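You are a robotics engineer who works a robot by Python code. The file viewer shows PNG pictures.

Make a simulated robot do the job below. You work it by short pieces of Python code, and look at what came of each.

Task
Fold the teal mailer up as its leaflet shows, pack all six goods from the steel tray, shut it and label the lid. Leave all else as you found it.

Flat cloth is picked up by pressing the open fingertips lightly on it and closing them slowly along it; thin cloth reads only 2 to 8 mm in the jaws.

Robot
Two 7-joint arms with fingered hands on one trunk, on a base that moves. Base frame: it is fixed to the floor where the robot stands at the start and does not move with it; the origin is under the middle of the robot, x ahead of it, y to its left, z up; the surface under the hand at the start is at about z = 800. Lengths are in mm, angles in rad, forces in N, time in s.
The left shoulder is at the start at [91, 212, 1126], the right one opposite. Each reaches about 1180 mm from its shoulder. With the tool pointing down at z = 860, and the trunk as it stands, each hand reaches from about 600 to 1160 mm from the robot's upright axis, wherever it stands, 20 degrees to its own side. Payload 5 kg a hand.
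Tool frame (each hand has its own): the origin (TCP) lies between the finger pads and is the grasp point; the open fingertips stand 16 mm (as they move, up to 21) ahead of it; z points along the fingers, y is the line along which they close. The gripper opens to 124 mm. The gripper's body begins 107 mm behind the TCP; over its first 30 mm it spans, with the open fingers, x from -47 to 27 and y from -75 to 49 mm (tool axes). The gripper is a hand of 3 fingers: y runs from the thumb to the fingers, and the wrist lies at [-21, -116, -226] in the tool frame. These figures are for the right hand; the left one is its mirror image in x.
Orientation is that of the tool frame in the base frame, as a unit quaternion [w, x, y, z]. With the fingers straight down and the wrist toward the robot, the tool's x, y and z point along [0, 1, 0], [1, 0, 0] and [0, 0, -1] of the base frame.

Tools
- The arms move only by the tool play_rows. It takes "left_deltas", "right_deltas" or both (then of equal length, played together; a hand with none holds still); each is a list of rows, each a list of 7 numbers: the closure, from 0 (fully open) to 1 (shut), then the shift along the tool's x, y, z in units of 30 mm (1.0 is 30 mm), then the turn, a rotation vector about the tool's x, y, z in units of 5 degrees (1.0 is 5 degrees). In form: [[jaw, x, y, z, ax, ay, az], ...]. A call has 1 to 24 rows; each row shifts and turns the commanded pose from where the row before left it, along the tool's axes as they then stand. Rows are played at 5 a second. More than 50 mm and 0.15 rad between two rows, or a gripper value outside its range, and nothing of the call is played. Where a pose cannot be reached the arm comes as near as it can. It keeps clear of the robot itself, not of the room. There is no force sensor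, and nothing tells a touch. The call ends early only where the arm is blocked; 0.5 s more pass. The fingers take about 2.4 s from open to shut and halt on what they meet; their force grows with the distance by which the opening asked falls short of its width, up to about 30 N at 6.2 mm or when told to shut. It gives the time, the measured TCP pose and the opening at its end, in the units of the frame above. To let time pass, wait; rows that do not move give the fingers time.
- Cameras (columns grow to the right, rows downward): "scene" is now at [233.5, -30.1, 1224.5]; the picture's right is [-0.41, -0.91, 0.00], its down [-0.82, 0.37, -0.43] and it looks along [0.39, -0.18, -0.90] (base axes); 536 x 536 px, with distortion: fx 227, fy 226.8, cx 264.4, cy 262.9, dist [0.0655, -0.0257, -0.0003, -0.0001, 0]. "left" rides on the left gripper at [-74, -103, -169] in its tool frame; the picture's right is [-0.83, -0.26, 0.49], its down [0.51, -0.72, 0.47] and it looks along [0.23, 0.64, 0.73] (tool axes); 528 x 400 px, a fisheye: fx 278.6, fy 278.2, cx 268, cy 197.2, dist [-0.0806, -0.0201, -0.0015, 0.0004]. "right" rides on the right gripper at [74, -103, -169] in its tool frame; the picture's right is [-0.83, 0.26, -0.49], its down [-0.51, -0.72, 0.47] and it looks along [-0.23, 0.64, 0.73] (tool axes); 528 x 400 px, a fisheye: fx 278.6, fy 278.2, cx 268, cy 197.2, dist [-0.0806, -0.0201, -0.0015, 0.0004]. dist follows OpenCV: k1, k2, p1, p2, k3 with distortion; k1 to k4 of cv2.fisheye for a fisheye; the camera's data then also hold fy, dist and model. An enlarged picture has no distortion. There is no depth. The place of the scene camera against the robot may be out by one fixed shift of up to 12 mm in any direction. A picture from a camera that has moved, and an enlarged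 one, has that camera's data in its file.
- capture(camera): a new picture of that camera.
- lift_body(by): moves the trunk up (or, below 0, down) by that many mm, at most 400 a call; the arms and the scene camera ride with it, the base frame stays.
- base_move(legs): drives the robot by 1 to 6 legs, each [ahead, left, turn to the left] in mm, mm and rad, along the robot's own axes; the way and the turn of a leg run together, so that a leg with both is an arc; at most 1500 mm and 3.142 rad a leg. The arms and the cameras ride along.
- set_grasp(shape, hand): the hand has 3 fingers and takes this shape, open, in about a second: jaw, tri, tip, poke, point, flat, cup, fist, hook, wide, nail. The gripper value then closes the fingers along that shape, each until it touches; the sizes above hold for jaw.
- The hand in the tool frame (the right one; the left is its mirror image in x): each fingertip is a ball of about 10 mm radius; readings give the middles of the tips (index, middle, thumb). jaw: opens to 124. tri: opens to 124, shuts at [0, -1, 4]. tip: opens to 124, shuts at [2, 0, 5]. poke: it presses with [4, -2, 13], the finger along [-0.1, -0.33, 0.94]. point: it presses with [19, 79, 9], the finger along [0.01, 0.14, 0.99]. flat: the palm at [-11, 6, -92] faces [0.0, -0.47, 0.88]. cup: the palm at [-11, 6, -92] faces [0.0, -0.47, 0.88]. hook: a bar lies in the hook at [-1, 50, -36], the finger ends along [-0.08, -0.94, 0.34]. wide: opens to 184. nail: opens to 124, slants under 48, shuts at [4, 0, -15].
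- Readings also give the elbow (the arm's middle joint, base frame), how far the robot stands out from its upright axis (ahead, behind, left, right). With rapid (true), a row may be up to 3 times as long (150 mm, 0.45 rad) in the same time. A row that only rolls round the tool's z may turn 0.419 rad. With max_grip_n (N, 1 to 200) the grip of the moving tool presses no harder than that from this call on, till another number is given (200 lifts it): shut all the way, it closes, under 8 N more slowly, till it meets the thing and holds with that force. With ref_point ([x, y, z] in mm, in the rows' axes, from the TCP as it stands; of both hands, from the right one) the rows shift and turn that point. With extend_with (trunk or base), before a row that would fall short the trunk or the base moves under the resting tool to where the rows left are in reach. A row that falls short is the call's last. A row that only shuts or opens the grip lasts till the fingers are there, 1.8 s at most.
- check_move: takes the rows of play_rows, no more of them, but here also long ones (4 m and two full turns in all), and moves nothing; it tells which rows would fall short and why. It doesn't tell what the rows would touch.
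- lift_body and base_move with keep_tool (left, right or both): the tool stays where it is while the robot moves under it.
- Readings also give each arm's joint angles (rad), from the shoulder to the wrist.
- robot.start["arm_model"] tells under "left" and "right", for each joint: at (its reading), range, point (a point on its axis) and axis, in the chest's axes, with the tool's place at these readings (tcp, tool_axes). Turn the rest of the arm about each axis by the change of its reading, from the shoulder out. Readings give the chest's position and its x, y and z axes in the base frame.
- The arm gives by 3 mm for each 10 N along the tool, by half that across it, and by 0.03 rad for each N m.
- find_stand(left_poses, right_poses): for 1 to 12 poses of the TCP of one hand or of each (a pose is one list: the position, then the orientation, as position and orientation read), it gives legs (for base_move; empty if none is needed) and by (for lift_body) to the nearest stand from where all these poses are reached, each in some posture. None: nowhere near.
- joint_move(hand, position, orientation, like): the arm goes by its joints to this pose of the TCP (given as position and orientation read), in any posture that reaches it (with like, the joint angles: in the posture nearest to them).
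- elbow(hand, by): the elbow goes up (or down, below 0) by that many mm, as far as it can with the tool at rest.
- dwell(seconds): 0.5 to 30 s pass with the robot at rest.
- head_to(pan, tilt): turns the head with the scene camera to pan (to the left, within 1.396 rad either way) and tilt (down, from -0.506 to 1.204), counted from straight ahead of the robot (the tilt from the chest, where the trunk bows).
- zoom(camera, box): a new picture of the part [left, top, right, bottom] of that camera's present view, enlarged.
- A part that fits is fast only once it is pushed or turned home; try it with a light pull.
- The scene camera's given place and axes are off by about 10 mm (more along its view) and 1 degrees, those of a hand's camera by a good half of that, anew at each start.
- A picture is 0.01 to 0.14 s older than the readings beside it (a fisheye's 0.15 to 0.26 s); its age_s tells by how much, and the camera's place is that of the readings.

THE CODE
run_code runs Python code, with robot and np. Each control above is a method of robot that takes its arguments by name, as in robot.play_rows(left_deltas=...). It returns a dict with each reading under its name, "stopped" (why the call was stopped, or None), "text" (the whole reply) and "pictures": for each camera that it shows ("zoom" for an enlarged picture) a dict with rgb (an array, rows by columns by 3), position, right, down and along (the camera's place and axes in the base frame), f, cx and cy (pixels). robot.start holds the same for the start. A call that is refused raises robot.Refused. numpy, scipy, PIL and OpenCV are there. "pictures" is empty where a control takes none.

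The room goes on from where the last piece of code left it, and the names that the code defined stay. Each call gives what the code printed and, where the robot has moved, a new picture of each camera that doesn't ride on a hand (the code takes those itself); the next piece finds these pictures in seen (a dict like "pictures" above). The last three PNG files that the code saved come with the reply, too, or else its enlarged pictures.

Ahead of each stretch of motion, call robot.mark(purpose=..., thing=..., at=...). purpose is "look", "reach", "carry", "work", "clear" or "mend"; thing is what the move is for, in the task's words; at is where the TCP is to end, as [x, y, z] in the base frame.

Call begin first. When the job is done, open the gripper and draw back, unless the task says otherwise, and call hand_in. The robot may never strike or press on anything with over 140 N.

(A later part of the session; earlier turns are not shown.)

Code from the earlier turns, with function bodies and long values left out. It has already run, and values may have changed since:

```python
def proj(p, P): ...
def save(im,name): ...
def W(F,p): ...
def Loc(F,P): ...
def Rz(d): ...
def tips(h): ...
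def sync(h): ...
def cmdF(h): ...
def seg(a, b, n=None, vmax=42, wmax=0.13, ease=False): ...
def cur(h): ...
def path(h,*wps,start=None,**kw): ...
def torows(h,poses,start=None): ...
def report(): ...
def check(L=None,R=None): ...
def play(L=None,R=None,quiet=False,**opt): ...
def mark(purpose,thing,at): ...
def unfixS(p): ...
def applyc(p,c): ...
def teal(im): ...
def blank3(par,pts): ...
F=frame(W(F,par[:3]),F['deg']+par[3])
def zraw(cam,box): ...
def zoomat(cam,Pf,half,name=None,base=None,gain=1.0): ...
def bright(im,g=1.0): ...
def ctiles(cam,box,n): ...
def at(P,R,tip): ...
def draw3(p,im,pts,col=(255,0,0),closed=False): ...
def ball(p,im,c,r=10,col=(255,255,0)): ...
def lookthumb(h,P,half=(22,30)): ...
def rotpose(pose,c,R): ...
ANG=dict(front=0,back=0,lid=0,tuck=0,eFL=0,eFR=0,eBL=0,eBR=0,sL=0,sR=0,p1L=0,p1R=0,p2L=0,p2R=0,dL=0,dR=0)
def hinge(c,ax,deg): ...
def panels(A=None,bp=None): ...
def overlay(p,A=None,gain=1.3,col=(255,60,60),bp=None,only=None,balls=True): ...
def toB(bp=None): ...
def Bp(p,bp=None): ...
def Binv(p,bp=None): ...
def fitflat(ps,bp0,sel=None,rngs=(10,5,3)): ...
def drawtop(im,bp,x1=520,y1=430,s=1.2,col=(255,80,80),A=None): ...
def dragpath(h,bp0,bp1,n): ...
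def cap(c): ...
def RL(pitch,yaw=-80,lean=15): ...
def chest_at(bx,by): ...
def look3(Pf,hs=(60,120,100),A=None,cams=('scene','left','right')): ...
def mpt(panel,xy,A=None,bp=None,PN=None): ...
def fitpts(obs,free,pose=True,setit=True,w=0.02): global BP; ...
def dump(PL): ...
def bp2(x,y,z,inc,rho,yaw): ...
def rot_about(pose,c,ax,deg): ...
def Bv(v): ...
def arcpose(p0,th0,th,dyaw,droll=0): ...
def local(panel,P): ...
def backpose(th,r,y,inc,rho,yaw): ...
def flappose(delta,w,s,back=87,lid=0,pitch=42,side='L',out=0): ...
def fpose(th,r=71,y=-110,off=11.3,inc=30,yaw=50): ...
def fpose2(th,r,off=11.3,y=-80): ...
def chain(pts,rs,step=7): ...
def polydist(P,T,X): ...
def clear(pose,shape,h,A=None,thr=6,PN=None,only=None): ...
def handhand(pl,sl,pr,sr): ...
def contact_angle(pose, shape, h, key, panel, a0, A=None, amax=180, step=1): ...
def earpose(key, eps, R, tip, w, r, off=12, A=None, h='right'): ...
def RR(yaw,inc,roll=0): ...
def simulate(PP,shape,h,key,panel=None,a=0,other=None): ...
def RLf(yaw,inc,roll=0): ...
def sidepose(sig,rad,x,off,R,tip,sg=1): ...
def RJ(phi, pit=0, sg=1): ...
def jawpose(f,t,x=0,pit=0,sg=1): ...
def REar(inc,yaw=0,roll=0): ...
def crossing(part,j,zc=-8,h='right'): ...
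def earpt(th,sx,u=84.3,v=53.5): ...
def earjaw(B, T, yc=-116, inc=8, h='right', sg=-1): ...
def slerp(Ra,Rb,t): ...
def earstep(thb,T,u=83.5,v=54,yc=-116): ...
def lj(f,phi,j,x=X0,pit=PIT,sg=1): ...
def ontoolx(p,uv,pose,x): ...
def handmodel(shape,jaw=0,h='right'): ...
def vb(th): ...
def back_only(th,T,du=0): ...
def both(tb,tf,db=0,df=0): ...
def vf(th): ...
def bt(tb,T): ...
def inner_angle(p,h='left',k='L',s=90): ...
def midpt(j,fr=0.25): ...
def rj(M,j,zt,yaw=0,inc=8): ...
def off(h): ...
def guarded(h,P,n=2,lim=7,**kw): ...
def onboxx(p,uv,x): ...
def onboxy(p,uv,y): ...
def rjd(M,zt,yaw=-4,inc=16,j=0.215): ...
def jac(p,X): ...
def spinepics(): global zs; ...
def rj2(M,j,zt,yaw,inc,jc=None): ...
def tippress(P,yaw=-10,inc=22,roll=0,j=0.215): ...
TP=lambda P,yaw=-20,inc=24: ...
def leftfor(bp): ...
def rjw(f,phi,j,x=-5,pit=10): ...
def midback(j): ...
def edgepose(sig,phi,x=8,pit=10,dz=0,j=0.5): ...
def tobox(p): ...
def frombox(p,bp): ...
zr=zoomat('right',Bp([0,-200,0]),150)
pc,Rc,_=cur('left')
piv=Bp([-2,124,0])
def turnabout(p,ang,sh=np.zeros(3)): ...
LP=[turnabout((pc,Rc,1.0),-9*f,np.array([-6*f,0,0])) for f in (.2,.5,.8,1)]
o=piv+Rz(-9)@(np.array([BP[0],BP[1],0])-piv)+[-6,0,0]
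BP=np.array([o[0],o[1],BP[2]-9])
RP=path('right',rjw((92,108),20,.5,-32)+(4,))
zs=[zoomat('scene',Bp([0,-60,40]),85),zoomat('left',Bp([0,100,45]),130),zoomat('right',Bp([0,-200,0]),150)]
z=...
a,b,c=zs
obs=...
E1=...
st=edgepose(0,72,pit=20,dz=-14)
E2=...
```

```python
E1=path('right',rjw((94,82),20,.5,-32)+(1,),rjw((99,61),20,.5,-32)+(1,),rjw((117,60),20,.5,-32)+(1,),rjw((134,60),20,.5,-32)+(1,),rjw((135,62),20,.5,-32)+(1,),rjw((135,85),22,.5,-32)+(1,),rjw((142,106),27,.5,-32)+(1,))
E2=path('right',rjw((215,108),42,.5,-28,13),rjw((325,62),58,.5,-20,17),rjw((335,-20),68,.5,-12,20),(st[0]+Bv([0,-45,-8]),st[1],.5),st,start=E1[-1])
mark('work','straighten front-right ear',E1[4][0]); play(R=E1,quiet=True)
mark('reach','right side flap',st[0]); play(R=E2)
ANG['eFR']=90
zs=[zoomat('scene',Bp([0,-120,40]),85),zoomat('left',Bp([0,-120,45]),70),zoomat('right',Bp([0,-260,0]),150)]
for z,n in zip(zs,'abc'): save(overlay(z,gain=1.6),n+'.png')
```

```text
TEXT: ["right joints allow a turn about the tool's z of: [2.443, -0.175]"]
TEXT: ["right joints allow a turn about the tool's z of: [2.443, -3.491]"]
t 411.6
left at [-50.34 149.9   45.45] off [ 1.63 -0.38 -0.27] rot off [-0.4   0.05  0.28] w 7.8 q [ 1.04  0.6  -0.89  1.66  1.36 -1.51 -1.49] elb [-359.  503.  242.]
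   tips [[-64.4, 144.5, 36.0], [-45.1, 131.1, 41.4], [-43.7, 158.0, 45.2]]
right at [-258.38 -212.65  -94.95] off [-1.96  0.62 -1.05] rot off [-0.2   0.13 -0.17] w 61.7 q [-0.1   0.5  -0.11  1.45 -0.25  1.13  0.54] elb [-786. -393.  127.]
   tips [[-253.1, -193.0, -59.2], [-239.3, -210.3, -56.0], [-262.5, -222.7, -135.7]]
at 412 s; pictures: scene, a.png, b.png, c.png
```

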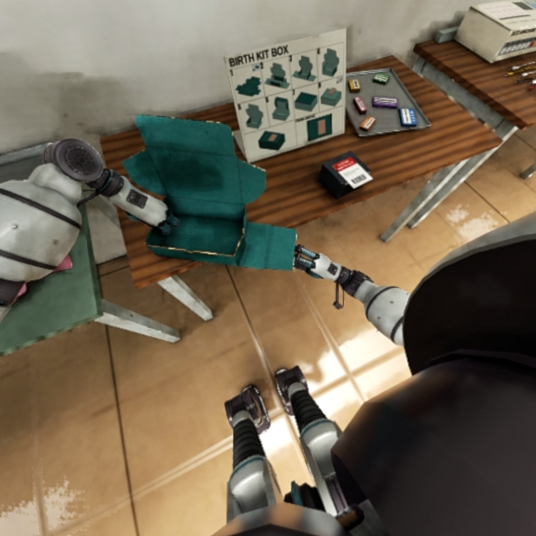

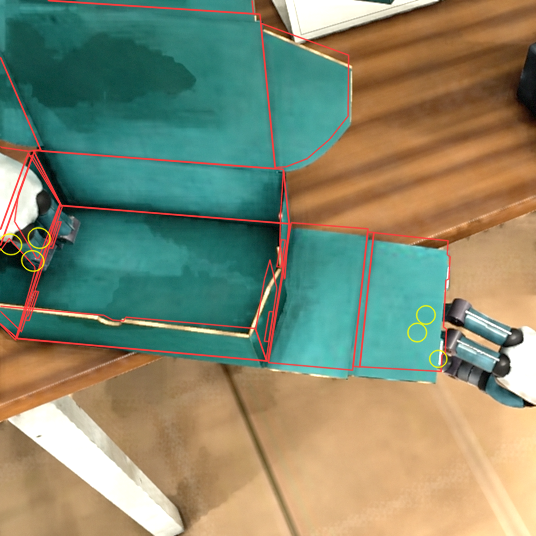

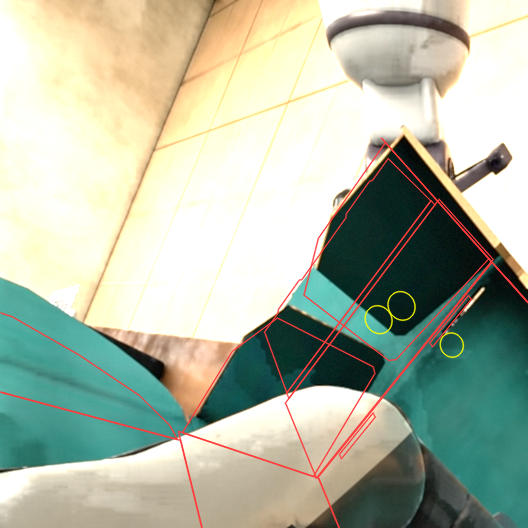

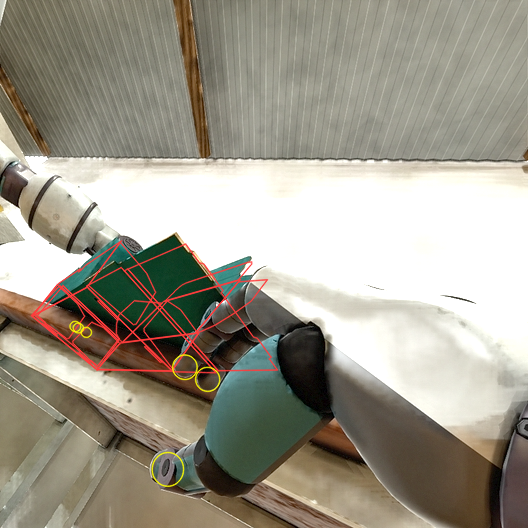

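```python
import inspect
report()
z1=zoomat('scene',Bp([0,-40,40]),75); save(overlay(z1,gain=1.8),'a.png')
z2=cap('right'); save(overlay(z2,gain=1.5),'b.png')
z3=cap('left'); save(overlay(z3,gain=1.5),'c.png')
```

```text
left at [-50.34 149.9   45.45] off [ 1.63 -0.38 -0.27] rot off [-0.4   0.05  0.28] w 7.8 q [ 1.04  0.6  -0.89  1.66  1.36 -1.51 -1.49] elb [-359.  503.  242.]
   tips [[-64.4, 144.5, 36.0], [-45.1, 131.1, 41.4], [-43.7, 158.0, 45.2]]
right at [-258.38 -212.65  -94.95] off [-1.96  0.62 -1.05] rot off [-0.2   0.13 -0.17] w 61.7 q [-0.1   0.5  -0.11  1.45 -0.25  1.13  0.54] elb [-786. -393.  127.]
   tips [[-253.1, -193.0, -59.2], [-239.3, -210.3, -56.0], [-262.5, -222.7, -135.7]]
at 412 s; pictures: a.png, b.png, c.png
```

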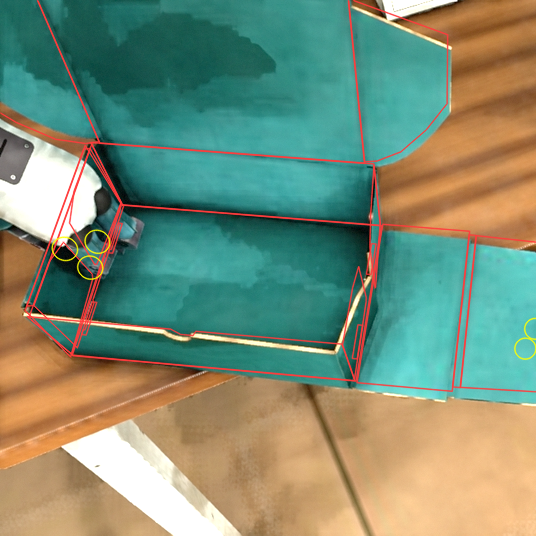

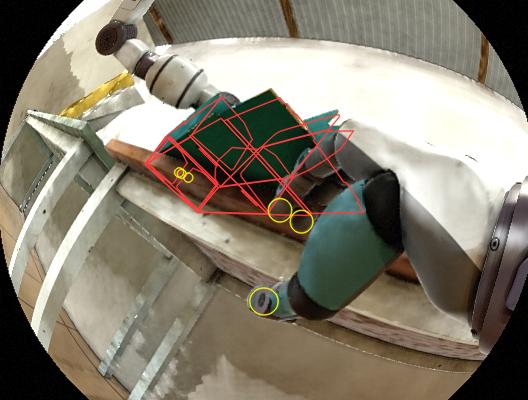

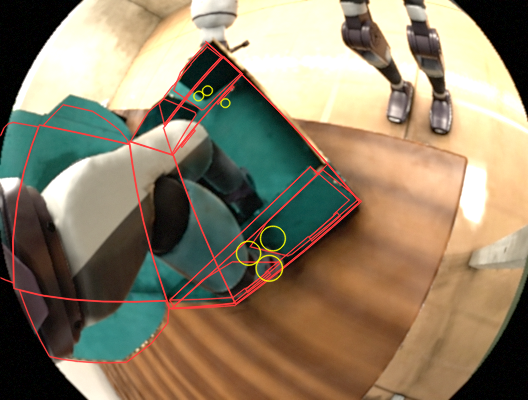

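```python
za=zoomat('scene',Bp([0,-170,30]),45); save(overlay(za,gain=1.8,balls=False),'a.png')
zb=zoomat('scene',Bp([0,100,40]),45); save(overlay(zb,gain=1.8,balls=False),'b.png')
zc=zoomat('scene',Bp([0,-260,0]),45); save(overlay(zc,gain=1.8),'c.png')
for z,pts in ((za,[('sR',(-82.6,-209.4)),('sR',(82.6,-209.4)),('sR',(-82.6,-127)),('sR',(82.6,-127)),('front',(-162.3,-125))]),(zc,[('inR',(75.6,-294.7)),('inR',(-75.6,-294.7))]),(zb,[('front',(-162.3,125)),('base',(-81,126)),('back',(161.5,125))])):
    for pn,xy in pts: print(pn,xy,proj(z,W(F,mpt(pn,xy))).round())
```

```text
sR (-82.6, -209.4) [327. 444.]
sR (82.6, -209.4) [356. 179.]
sR (-82.6, -127) [170. 430.]
sR (82.6, -127) [212. 168.]
front (-162.3, -125) [145. 366.]
inR (75.6, -294.7) [340. 160.]
inR (-75.6, -294.7) [327. 405.]
front (-162.3, 125) [133. 374.]
base (-81, 126) [208. 439.]
back (161.5, 125) [239.  84.]
at 412 s; pictures: a.png, b.png, c.png
```

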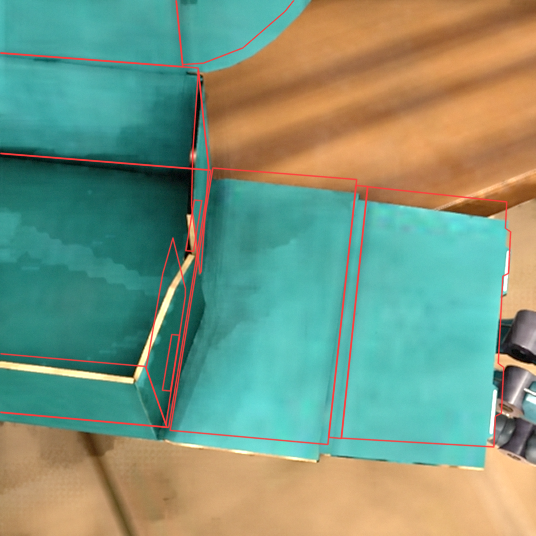

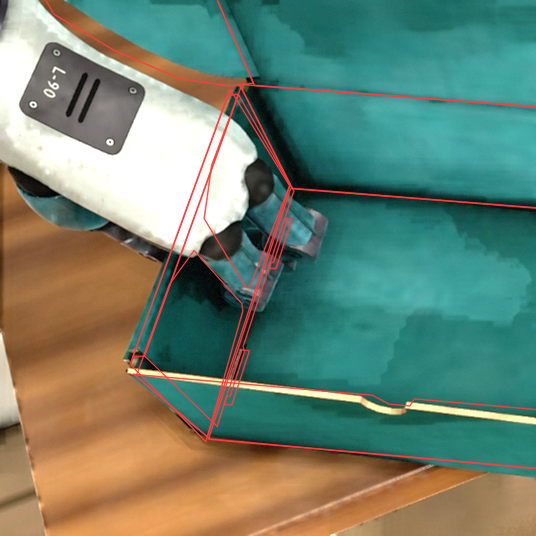

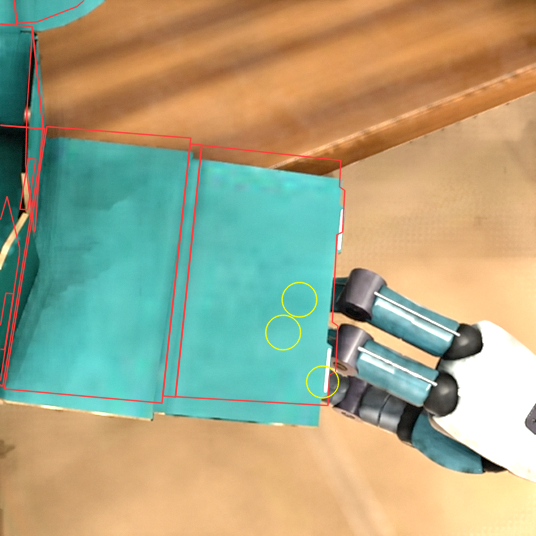

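```python
obs=[(za,'sR',(-82.6,-209.4),(319,460)),(za,'sR',(82.6,-209.4),(356,193)),(za,'sR',(-82.6,-127),(168,441)),(za,'sR',(82.6,-127),(213,178)),(za,'front',(-162.3,-125),(135,379)),
(zc,'inR',(75.6,-294.7),(339,178)),(zc,'inR',(-75.6,-294.7),(319,425)),(zb,'front',(-162.3,125),(128,370)),(zb,'base',(-81,126),(207,440))]
fitpts(obs,['front','sR'],w=0.05)
save(overlay(za,gain=1.8,balls=False),'a.png');save(overlay(zb,gain=1.8,balls=False),'b.png');save(overlay(zc,gain=1.8),'c.png')
print([Binv(t).round(1) for t in tips('left')],[Binv(t).round(1) for t in tips('right')])
```

```text
pose [-114.18   41.58  -31.66] {'front': 86.1, 'sR': -0.8} res [0.5 0.5 3.1 0.5 1.3 1.1 0.7 1.1 2.3]
[array([-11.7, 113.7,  36. ]), array([ 11.8, 112.5,  41.4]), array([ -1.1, 136. ,  45.2])] [array([   4.9, -272.6,  -59.2]), array([  25.7, -280. ,  -56. ]), array([  12.5, -302.8, -135.7])]
at 412 s; pictures: a.png, b.png, c.png
```

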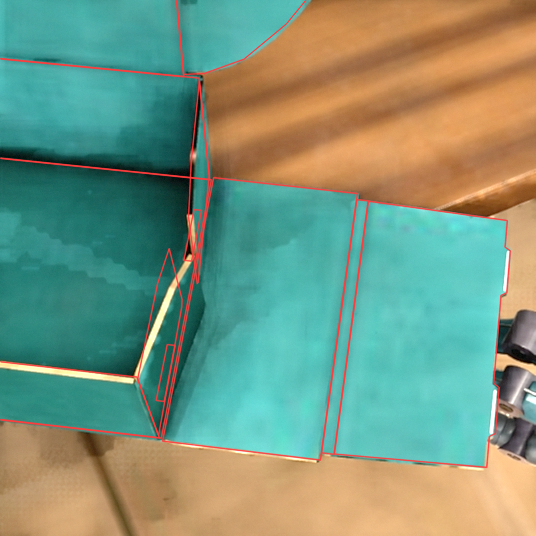

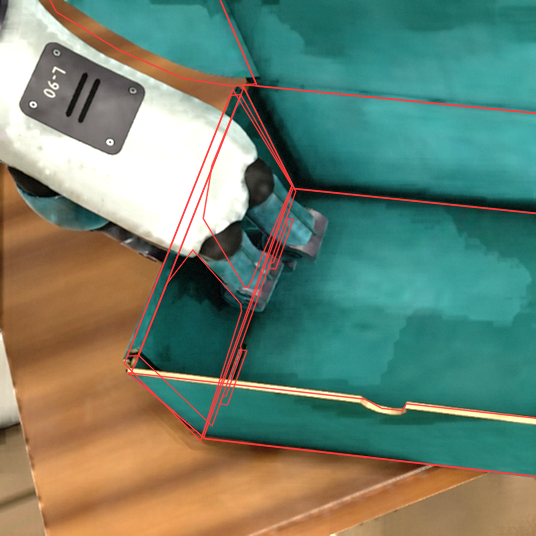

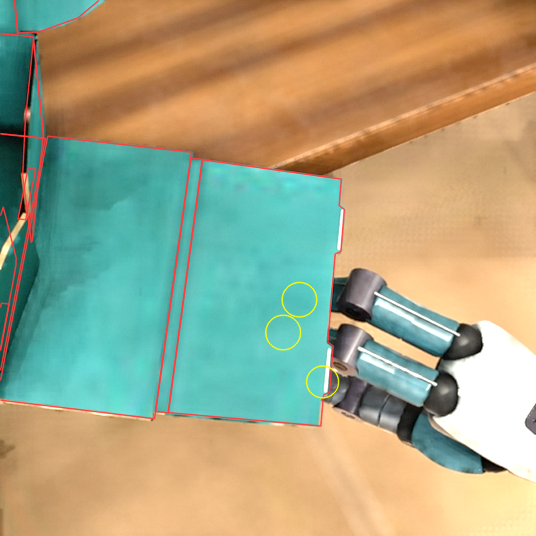

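```python
ANG['sR']=0; ANG['eFR']=85; ANG['eBR']=87
wp=[edgepose(0,72,pit=20,dz=-6),edgepose(15,66,pit=18),edgepose(30,60,pit=15),edgepose(45,53,pit=12),edgepose(60,47,pit=10),edgepose(75,43,pit=10),rjw((130,133),40,.5)]
P1=path('right',*wp,vmax=25,wmax=0.08)
print(len(P1)); check(None,P1)
a=0
for p in P1:
    c=clear(p,'jaw','right',{'sR':0,'p1R':0,'p2R':0},thr=10)
    c={k:v for k,v in c.items() if not k.endswith(('inR','sR','p1R'))}
    M=handmodel('jaw',p[2],'right')
    print(Binv(p[0]).round(),[Binv(p[0]+p[1]@M[k][0,:3]).round().tolist() for k in ('idx','mid','th')],c,round(handhand(cur('left'),'jaw',p,'jaw')))
```

```text
13
every row is in reach
right fingertips at the last pose, as now bent (base frame): [[363.0, -65.0, 936.0], [376.0, -84.0, 940.0], [319.0, -114.0, 886.0]]
[   2. -291.  -86.] [[-4.0, -271.0, -50.0], [19.0, -279.0, -47.0], [3.0, -300.0, -127.0]] {} 343
[   1. -292.  -61.] [[-4.0, -271.0, -26.0], [18.0, -278.0, -23.0], [3.0, -304.0, -102.0]] {} 335
[   1. -294.  -36.] [[-5.0, -271.0, -2.0], [18.0, -277.0, 1.0], [2.0, -307.0, -76.0]] {} 329
[   0. -290.  -16.] [[-6.0, -265.0, 17.0], [17.0, -271.0, 20.0], [1.0, -305.0, -55.0]] {} 319
[  -0. -286.    5.] [[-7.0, -259.0, 37.0], [16.0, -265.0, 40.0], [1.0, -303.0, -33.0]] {} 311
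[  -1. -277.   24.] [[-8.0, -249.0, 54.0], [16.0, -254.0, 57.0], [-0.0, -297.0, -14.0]] {} 298
[  -2. -269.   42.] [[-9.0, -239.0, 71.0], [15.0, -243.0, 74.0], [-1.0, -291.0, 6.0]] {} 285
[  -2. -256.   57.] [[-9.0, -225.0, 84.0], [14.0, -228.0, 87.0], [-1.0, -280.0, 22.0]] {} 268
[  -3. -242.   72.] [[-10.0, -210.0, 97.0], [14.0, -213.0, 100.0], [-2.0, -268.0, 38.0]] {} 251
[  -3. -225.   81.] [[-10.0, -191.0, 106.0], [14.0, -194.0, 109.0], [-2.0, -251.0, 49.0]] {} 232
[  -3. -207.   91.] [[-10.0, -173.0, 114.0], [14.0, -176.0, 117.0], [-2.0, -235.0, 59.0]] {} 212
[  -4. -186.  102.] [[-11.0, -152.0, 124.0], [12.0, -155.0, 127.0], [-4.0, -215.0, 71.0]] {} 191
[  -6. -166.  112.] [[-13.0, -131.0, 133.0], [10.0, -133.0, 136.0], [-6.0, -195.0, 82.0]] {} 170
at 412 s; pictures: scene
```

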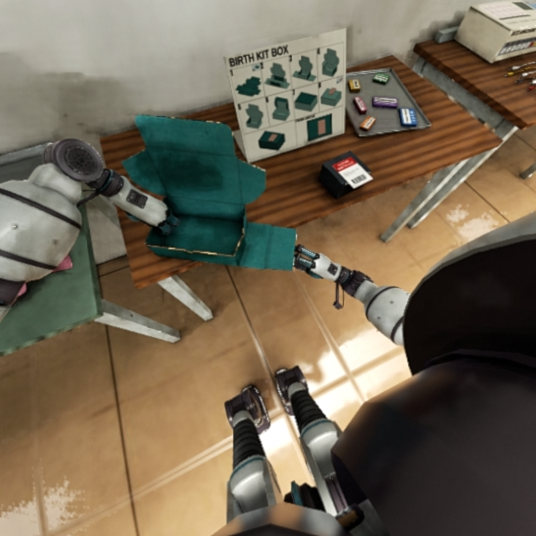

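```python
mark('work','teal mailer: raise the right side wall',P1[-1][0])
play(R=P1)
ANG.update(sR=85,p1R=2,p2R=2)
za=zoomat('scene',Bp([0,-120,70]),50); save(overlay(za,gain=1.8),'a.png')
zb=cap('right'); save(overlay(zb,gain=1.5),'b.png')
zc=zoomat('left',Bp([0,-125,80]),70); save(overlay(zc,gain=1.5),'c.png')
```

```text
TEXT: ["right joints allow a turn about the tool's z of: [2.443, -4.014]"]
t 414.7
left at [-50.34 149.9   44.65] off [ 1.63 -0.38 -1.07] rot off [-0.38  0.16  0.29] w 8.4 q [ 1.04  0.6  -0.89  1.66  1.36 -1.51 -1.49] elb [-359.  503.  242.]
   tips [[-64.2, 144.3, 37.6], [-45.1, 131.1, 40.5], [-43.7, 158.0, 44.4]]
right at [-205.48  -95.88  111.95] off [ 0.92  0.28 -0.14] rot off [ 0.1  -0.09 -0.39] w 61.7 q [ 0.27  1.18 -0.64  2.26 -0.32 -0.02  1.02] elb [-637. -601.  323.]
   tips [[-193.2, -63.2, 132.4], [-173.7, -76.4, 136.3], [-220.7, -122.2, 82.7]]
at 415 s; pictures: scene, a.png, b.png, c.png
```

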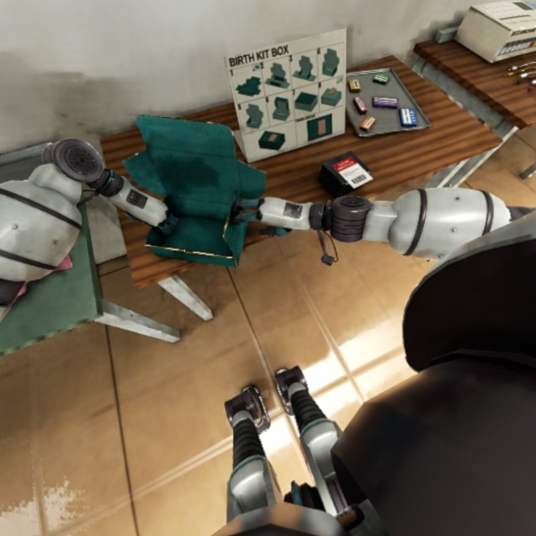

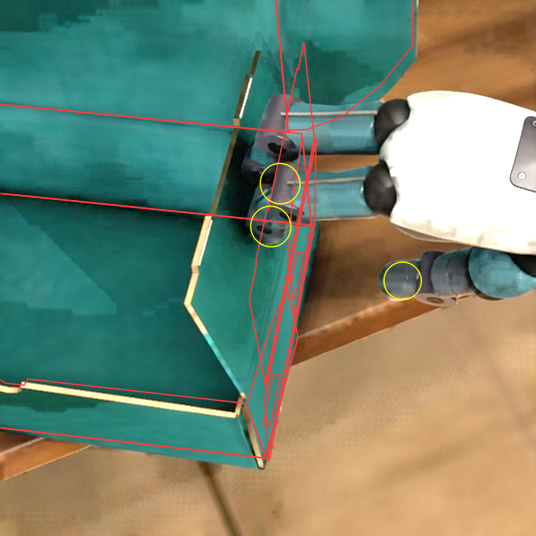

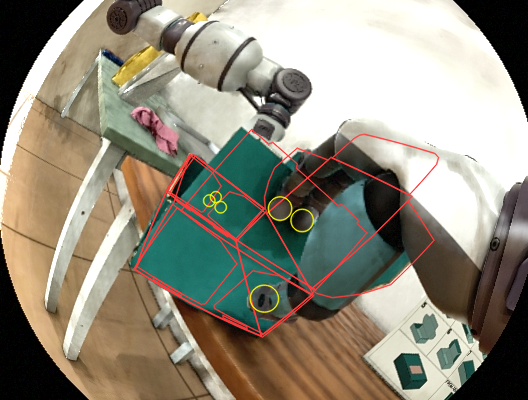

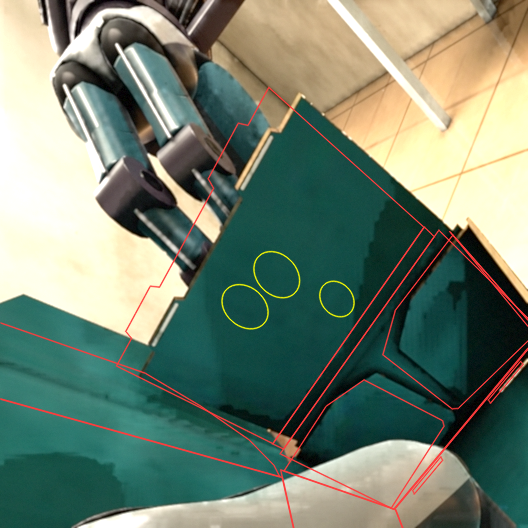

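```python
zd=zoomat('scene',Bp([0,100,40]),45)
obs=[(za,'front',(-162.3,-125),(236,415)),(za,'inR',(-75.6,-294.7),(188,305)),(za,'inR',(75.6,-294.7),(258,52)),(za,'sR',(-82.6,-127),(262,467)),(zc,'inR',(-75.6,-294.7),(301,95)),(zc,'inR',(75.6,-294.7),(144,374)),(zc,'front',(-162.3,-125),(470,220)),(zd,'front',(-162.3,125),(128,370)),(zd,'base',(-81,126),(207,440))]
fitpts(obs,['front','sR','p1R','p2R'],w=0.05)
save(overlay(za,gain=1.8),'a.png'); save(overlay(zd,gain=1.8),'b.png'); save(overlay(zc,gain=1.5),'c.png')
print([Binv(t).round(1) for t in tips('left')],[Binv(t).round(1) for t in tips('right')])
```

```text
pose [-116.55   41.54  -33.76] {'front': 84.6, 'sR': 83.2, 'p1R': 13.1, 'p2R': 13.2} res [1.8 1.7 1.2 2.3 2.5 7.1 4.7 1.7 4.5]
[array([-13.5, 114.5,  37.6]), array([  9.6, 114.2,  40.5]), array([ -4.1, 137.3,  44.4])] [array([  -5.5, -129.6,  132.4]), array([  18.1, -129.8,  136.3]), array([   4.4, -194. ,   82.7])]
at 415 s; pictures: a.png, b.png, c.png
```

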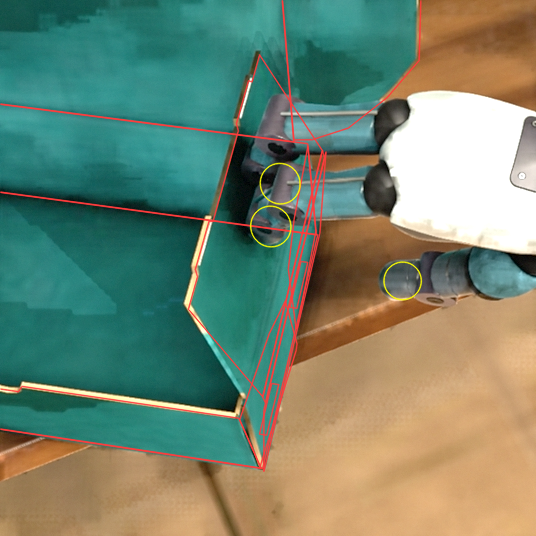

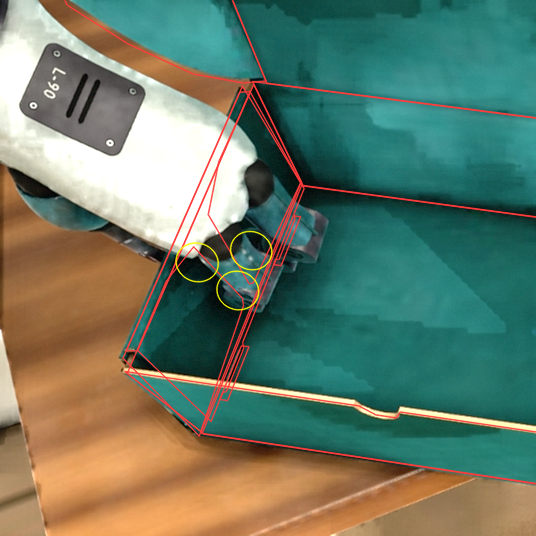

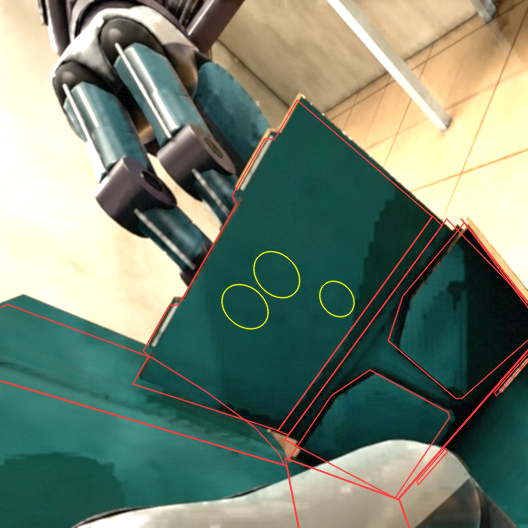

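```python
ze=zoomat('scene',Bp([0,-10,50]),62); save(bright(ze['rgb'],2.0),'a.png')
zf=zoomat('right',Bp([-60,-60,30]),90); save(bright(zf['rgb'],1.6),'b.png')
save(overlay(zf,gain=1.6,only=['base','front','sR','back'],balls=False),'c.png')
```

```text
at 415 s; pictures: a.png, b.png, c.png
```

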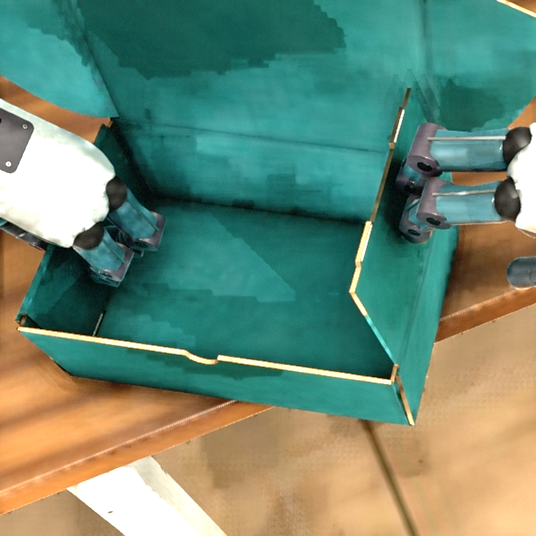

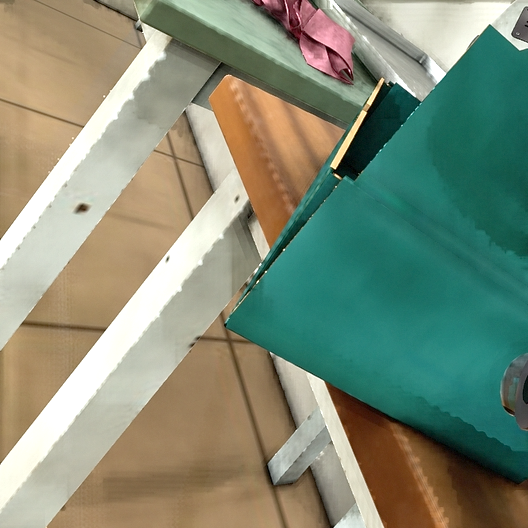

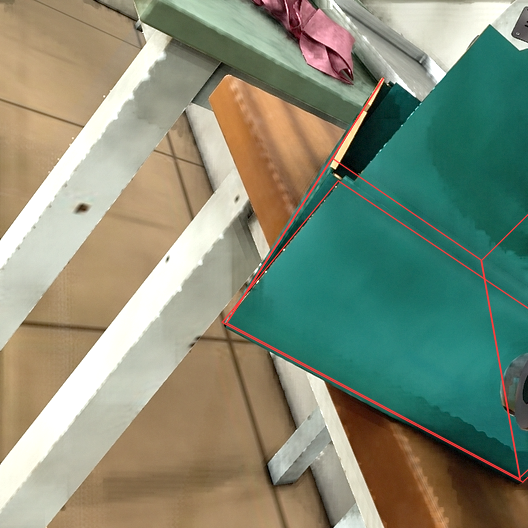

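```python
obs=[(ze,'front',(-162.3,125),(20,330)),(ze,'front',(-162.3,-125),(392,381)),(ze,'base',(-81,126),(70,375)),(ze,'sR',(-82.6,-127),(413,424)),(ze,'inR',(-75.6,-294.7),(351,291)),(ze,'inR',(75.6,-294.7),(409,89)),(ze,'sR',(-82.6,-209.4),(398,372)),(ze,'base',(80,120),(160,200)),(ze,'back',(161.5,117),(120,123)),
(zf,'sR',(-82.6,-127),(226,327)),(zf,'sR',(-82.6,-209.4),(342,178)),(zf,'front',(-162.3,-125),(334,168)),(zf,'front',(-162.3,125),(382,79)),(zf,'inR',(-75.6,-294.7),(490,25)),(zf,'sR',(82.6,-127),(521,483)),(zc,'inR',(-75.6,-294.7),(301,95)),(zc,'front',(-162.3,-125),(470,220))]
fitpts(obs,['front','back','sR','p1R','p2R'],w=0.05)
save(overlay(ze,gain=1.8),'a.png'); save(overlay(zf,gain=1.6,balls=False),'b.png')
print([Binv(t).round(1) for t in tips('left')],[Binv(t).round(1) for t in tips('right')])
```

```text
pose [-115.31   41.04  -33.69] {'front': 84.0, 'back': 87.7, 'sR': 89.5, 'p1R': -20.6, 'p2R': 36.5} res [1.1 1.6 3.7 0.9 0.6 1.4 1.1 5.9 0.1 1.5 2.1 2.1 1.2 2.  1.8 4.5 5. ]
[array([-14.7, 114.3,  37.6]), array([  8.5, 113.9,  40.5]), array([ -5.3, 137. ,  44.4])] [array([  -7. , -129.9,  132.4]), array([  16.6, -130.1,  136.3]), array([   2.9, -194.3,   82.7])]
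at 415 s; pictures: a.png, b.png
```

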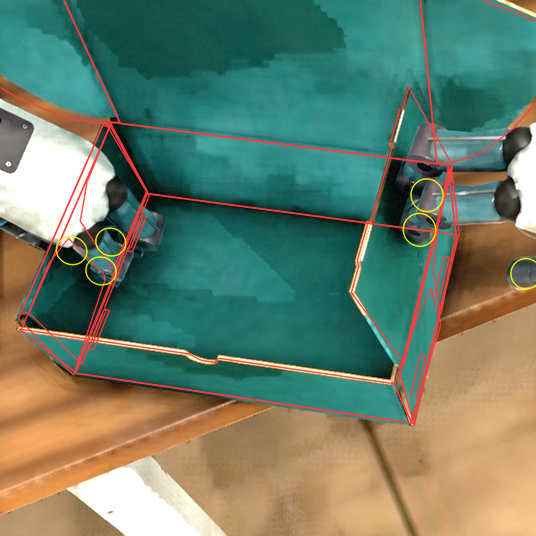

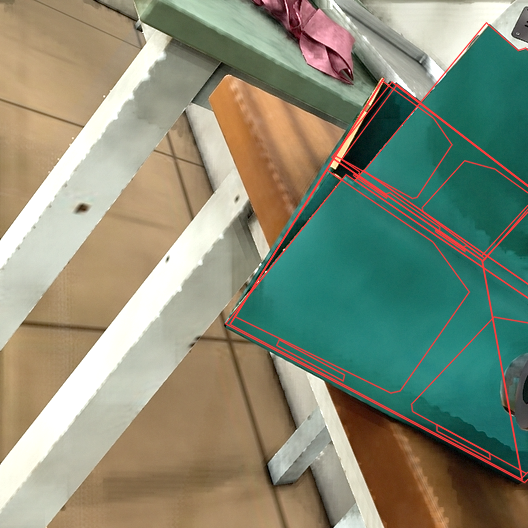

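```python
ANG.update(sR=89,p1R=8,p2R=8,eFR=90,eBR=90,back=86.5,front=84.7)
RO=[((119,134),39.5),((107,132),39),((96,126),37),((86,118),35),((77,108),31),((70,97),26),((65,87),21),((62.3,77),17)]
P2=path('right',*[rjw(f,ph,.5)+(1,) for f,ph in RO])
check(None,P2)
for p in P2:
    th=inner_angle(p,'right','R')
    c=clear(p,'jaw','right',{'sR':90,'p1R':th/2,'p2R':th/2},thr=6)
    M=handmodel('jaw',p[2],'right')
    print(th,[Binv(p[0]+p[1]@M[k][0,:3]).round().tolist() for k in ('idx','mid','th')],c,round(handhand(cur('left'),'jaw',p,'jaw')))
CL=[((66,63),(139.5,53)),((71,57),(139.5,51)),((77,51),(139.5,49)),((83,46),(139.5,47)),((94,42),(139.5,48)),((100,39),(139.5,45)),((105.5,37),(139.5,42)),((110.5,35),(139.5,39))]
for f,t in CL:
    p=jawpose(f,t,-5,10,-1); th=inner_angle(p,'right','R')
    c=clear(p,'jaw','right',{'sR':90,'p1R':th/2,'p2R':th/2},thr=6); M=handmodel('jaw',p[2],'right')
    print(round(p[2],2),th,[Binv(p[0]+p[1]@M[k][0,:3]).round().tolist() for k in ('idx','mid','th')],c)
```

```text
every row is in reach
right fingertips at the last pose, as now bent (base frame): [[410.0, -19.0, 880.0], [426.0, -37.0, 884.0], [355.0, -75.0, 859.0]]
25 [[-13.0, -120.0, 134.0], [10.0, -122.0, 138.0], [-6.0, -185.0, 84.0]] {'idx-inR': 0.8, 'mid-inR': 4.5} 160
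39 [[-13.0, -108.0, 132.0], [10.0, -110.0, 136.0], [-6.0, -173.0, 82.0]] {'idx-inR': 1.1, 'mid-inR': 5.2} 148
53 [[-13.0, -97.0, 126.0], [10.0, -99.0, 130.0], [-6.0, -164.0, 79.0]] {'idx-inR': 0.8, 'mid-inR': 5.0} 135
67 [[-13.0, -87.0, 118.0], [10.0, -89.0, 122.0], [-6.0, -155.0, 73.0]] {'idx-inR': 0.6, 'mid-inR': 4.7} 124
81 [[-13.0, -78.0, 108.0], [10.0, -80.0, 112.0], [-6.0, -149.0, 68.0]] {'idx-inR': 0.6, 'mid-inR': 4.5} 113
94 [[-13.0, -70.0, 97.0], [10.0, -72.0, 101.0], [-6.0, -146.0, 63.0]] {'idx-inR': 1.1, 'mid-inR': 4.7, 'th-sR': 5.7} 105
103 [[-13.0, -65.0, 87.0], [10.0, -67.0, 91.0], [-6.0, -143.0, 60.0]] {'idx-inR': 0.6, 'mid-inR': 4.1, 'th-eFR': 5.8, 'th-sR': 3.3} 99
112 [[-13.0, -63.0, 77.0], [10.0, -64.0, 81.0], [-6.0, -142.0, 56.0]] {'idx-inR': 1.1, 'mid-inR': 4.3, 'th-eFR': 4.7, 'th-sR': 2.3} 93
0.56 125 [[-13.0, -66.0, 64.0], [10.0, -67.0, 68.0], [-6.0, -141.0, 56.0]] {'idx-inR': 0.6, 'mid-inR': 3.7, 'th-eFR': 3.6, 'th-sR': 1.2}
0.6 133 [[-13.0, -71.0, 58.0], [10.0, -71.0, 62.0], [-6.0, -141.0, 54.0]] {'idx-inR': 0.9, 'mid-inR': 3.7, 'th-eFR': 3.5, 'th-sR': 1.1}
0.65 142 [[-13.0, -77.0, 52.0], [10.0, -77.0, 56.0], [-6.0, -141.0, 52.0]] {'idx-inR': 1.2, 'mid-inR': 3.7, 'th-eFR': 3.4, 'th-sR': 1.1}
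0.7 150 [[-13.0, -83.0, 47.0], [10.0, -83.0, 51.0], [-6.0, -141.0, 50.0]] {'idx-inR': 0.9, 'mid-inR': 3.2, 'th-eFR': 3.3, 'th-sR': 1.0}
0.78 163 [[-13.0, -94.0, 43.0], [10.0, -93.0, 47.0], [-5.0, -141.0, 51.0]] {'idx-inR': 0.8, 'mid-inR': 2.6, 'th-eFR': 3.1, 'th-sR': 0.8}
0.83 171 [[-13.0, -99.0, 40.0], [10.0, -99.0, 44.0], [-6.0, -141.0, 48.0]] {'idx-inR': 0.9, 'mid-inR': 2.3, 'th-eFR': 3.1, 'th-sR': 0.8}
0.87 178 [[-13.0, -105.0, 38.0], [10.0, -104.0, 42.0], [-6.0, -141.0, 45.0]] {'idx-inR': 1.0, 'mid-inR': 1.8, 'th-eFR': 3.1, 'th-sR': 0.9}
0.91 184 [[-13.0, -110.0, 35.0], [10.0, -109.0, 40.0], [-6.0, -141.0, 42.0]] {'idx-eFR': 5.3, 'idx-inR': 0.9, 'mid-eBR': 5.9, 'mid-inR': 1.3, 'th-eFR': 3.1, 'th-sR': 1.0}
at 415 s; pictures: scene
```

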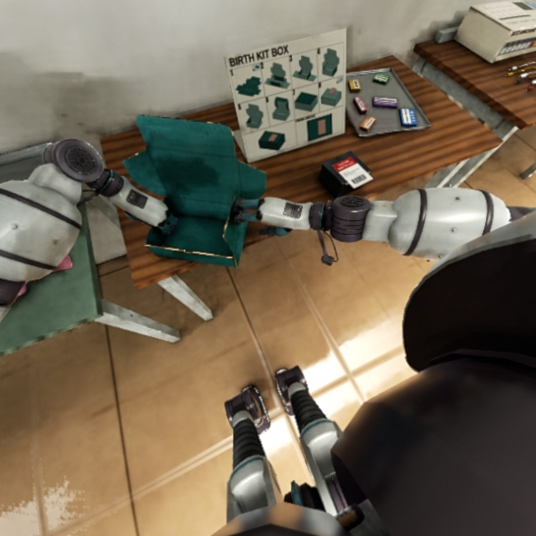

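```python
mark('work','teal mailer: roll the right inner wall over',P2[-1][0])
guarded('right',P2,4,lim=6)
ANG.update(sR=90,p1R=50,p2R=62)
za=zoomat('scene',Bp([0,-100,60]),42); save(overlay(za,gain=2),'a.png')
zb=zoomat('right',Bp([-70,-110,70]),60); save(bright(zb['rgb'],1.8),'b.png')
zc=zoomat('left',Bp([0,-125,60]),70); save(overlay(zc,gain=1.8,balls=False),'c.png')
report()
```

```text
TEXT: ["right joints allow a turn about the tool's z of: [2.793, -4.363]"]
4 off [ 0.6 -0.9  0.2] w 63.0 [[-13.0, -86.0, 119.0], [12.0, -88.0, 122.0], [-4.0, -157.0, 74.0]]
TEXT: ["right joints allow a turn about the tool's z of: [2.793, -0.698]"]
8 off [-0.8 -0.7  2.4] w 62.9 [[-13.0, -64.0, 80.0], [10.0, -64.0, 84.0], [-5.0, -144.0, 59.0]]
left at [-50.79 149.66  44.65] off [ 1.18 -0.61 -1.07] rot off [-0.35  0.18  0.09] w 8.5 q [ 1.04  0.6  -0.89  1.66  1.36 -1.51 -1.49] elb [-360.  506.  245.]
   tips [[-64.6, 144.1, 37.6], [-45.6, 130.8, 40.5], [-44.5, 157.9, 43.5]]
right at [-178.54  -42.19   74.05] off [-0.76 -0.74  2.37] rot off [ 0.36 -0.01  0.02] w 62.9 q [ 1.11  1.09 -1.43  2.27  0.31 -0.56  0.6 ] elb [-470. -575.  356.]
   tips [[-161.2, -5.1, 80.3], [-142.4, -18.0, 83.5], [-199.5, -75.5, 58.9]]
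at 417 s; pictures: scene, a.png, b.png, c.png
```

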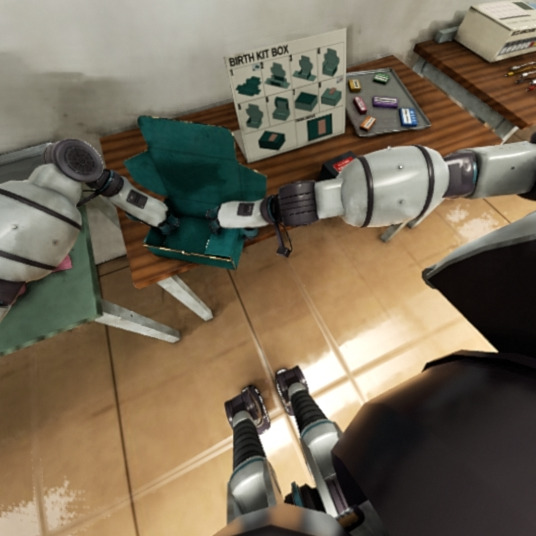

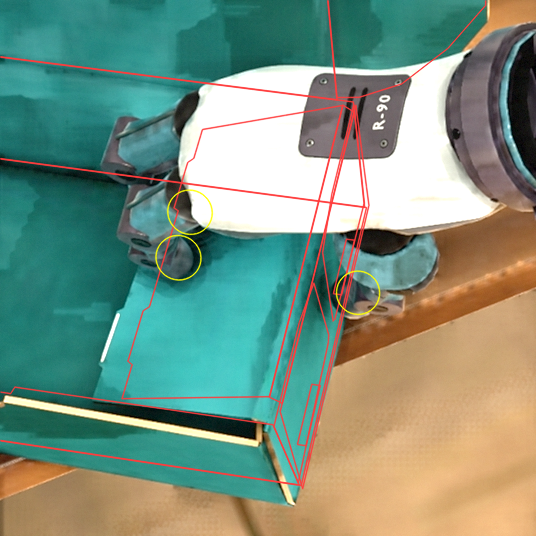

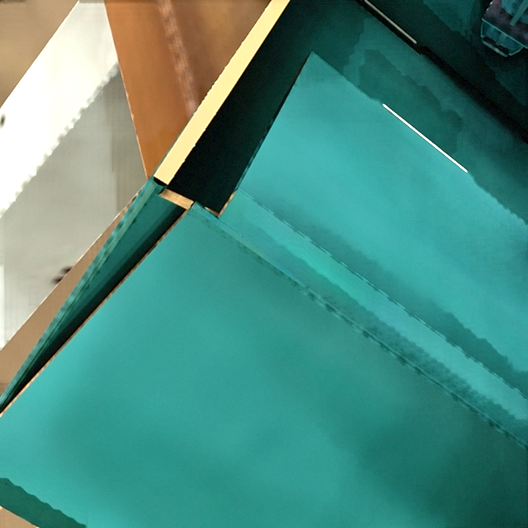

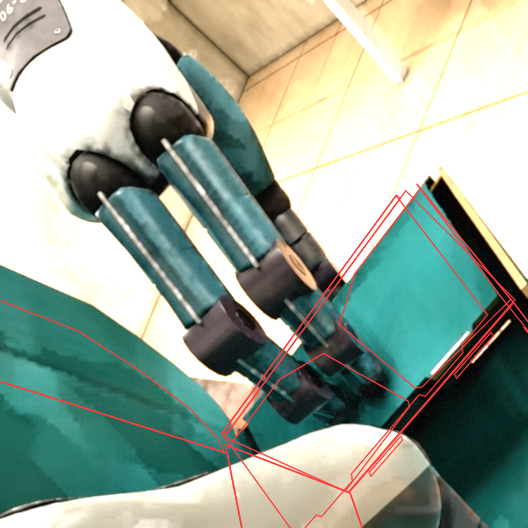

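```python
zd=zoomat('scene',Bp([0,-10,50]),62); save(bright(zd['rgb'],2),'a.png')
zf=zoomat('right',Bp([-60,-60,30]),90); save(bright(zf['rgb'],1.6),'b.png')
ze=zoomat('left',Bp([70,-120,75]),30); save(bright(ze['rgb'],1.8),'c.png')
```

```text
at 417 s; pictures: a.png, b.png, c.png
```

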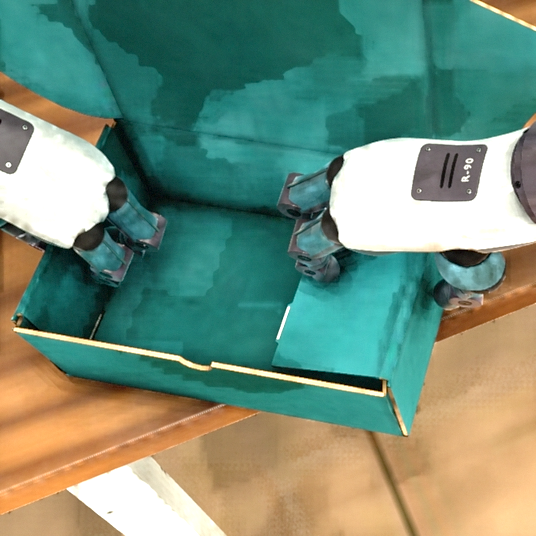

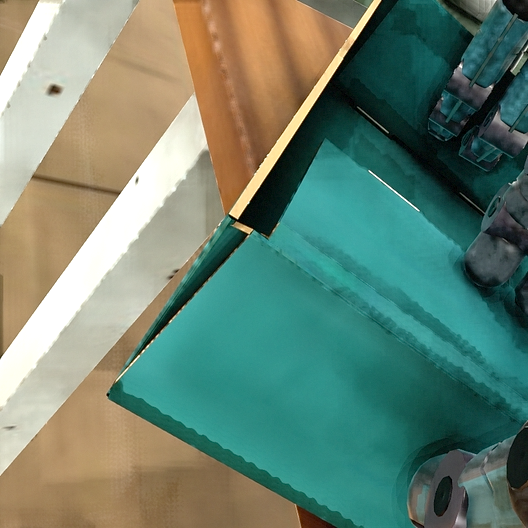

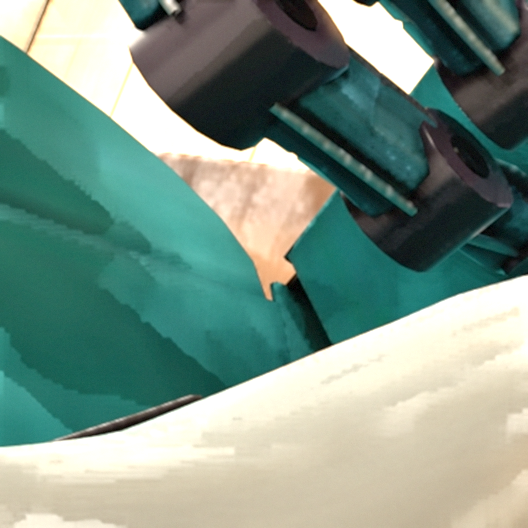

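```python
obs=[(zd,'front',(-162.3,125),(15,329)),(zd,'front',(-162.3,-125),(385,394)),(zd,'base',(-81,126),(67,375)),(zd,'sR',(-82.6,-127),(407,435)),(zd,'inR',(-75.6,-294.7),(273,366)),(zd,'sR',(-82.6,-209.4),(389,381)),(zd,'back',(161.5,117),(120,123)),
(zf,'sR',(-82.6,-127),(108,396)),(zf,'sR',(-82.6,-209.4),(251,232)),(zf,'front',(-162.3,-125),(232,217)),(zf,'inR',(-75.6,-294.7),(325,139)),(zf,'inR',(-56,-297.7),(369,170)),(zf,'inR',(-29,-297.7),(419,211)),(zf,'inR',(-78.3,-216),(272,233))]
fitpts(obs,['front','back','sR','p1R','p2R'],w=0.05)
save(overlay(zd,gain=1.8),'a.png'); save(overlay(zf,gain=1.6,balls=False),'b.png')
print([Binv(t).round(1) for t in tips('left')],[Binv(t).round(1) for t in tips('right')])
zg=zoomat('right',Bp([-43,121,3]),16); save(bright(zg['rgb'],2.2),'c.png')
```

```text
pose [-118.76   44.33  -34.93] {'front': 84.4, 'back': 86.5, 'sR': 90.3, 'p1R': 113.7, 'p2R': -12.9} res [1.1 1.5 2.3 0.8 1.2 1.7 0.6 2.6 2.5 2.  0.9 1.3 0.5 1.4]
[array([-12.7, 112.8,  37.6]), array([ 10.4, 112.8,  40.5]), array([ -4.2, 135.7,  43.5])] [array([ -6.5, -64.8,  80.3]), array([ 16.3, -64.6,  83.5]), array([   2.4, -144.5,   58.9])]
at 417 s; pictures: a.png, b.png, c.png
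```

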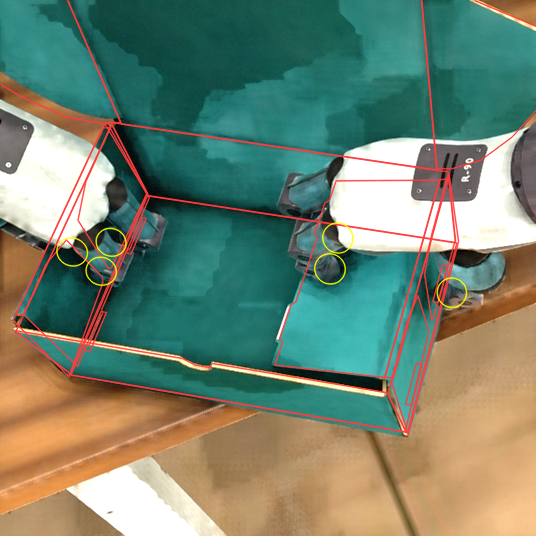

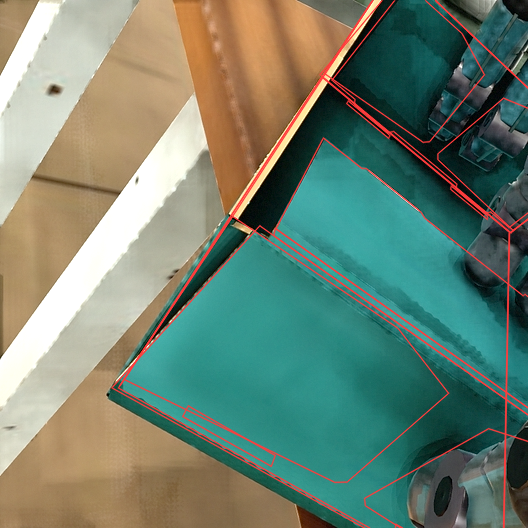

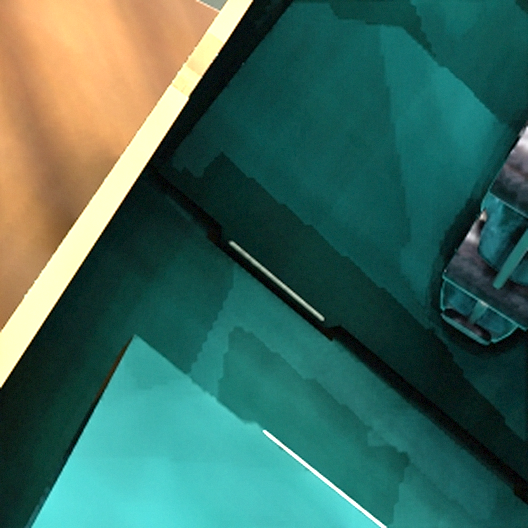

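```python
zg=zoomat('right',Bp([-43,121,3]),8); save(bright(zg['rgb'],2.8),'a.png')
zh=zoomat('right',Bp([43,121,3]),8); save(bright(zh['rgb'],2.8),'b.png')
zi=zoomat('scene',Bp([-43,121,3]),10); save(bright(zi['rgb'],2.8),'c.png')
for z in (zg,zh,zi): print(z['f'],Binv(Loc(F,z['position'])))
```

```text
1969.7 [-100.28 -255.99  187.39]
1969.7 [-100.28 -255.99  187.39]
2942.5 [-334.42 -268.47  640.2 ]
at 417 s; pictures: a.png, b.png, c.png
```

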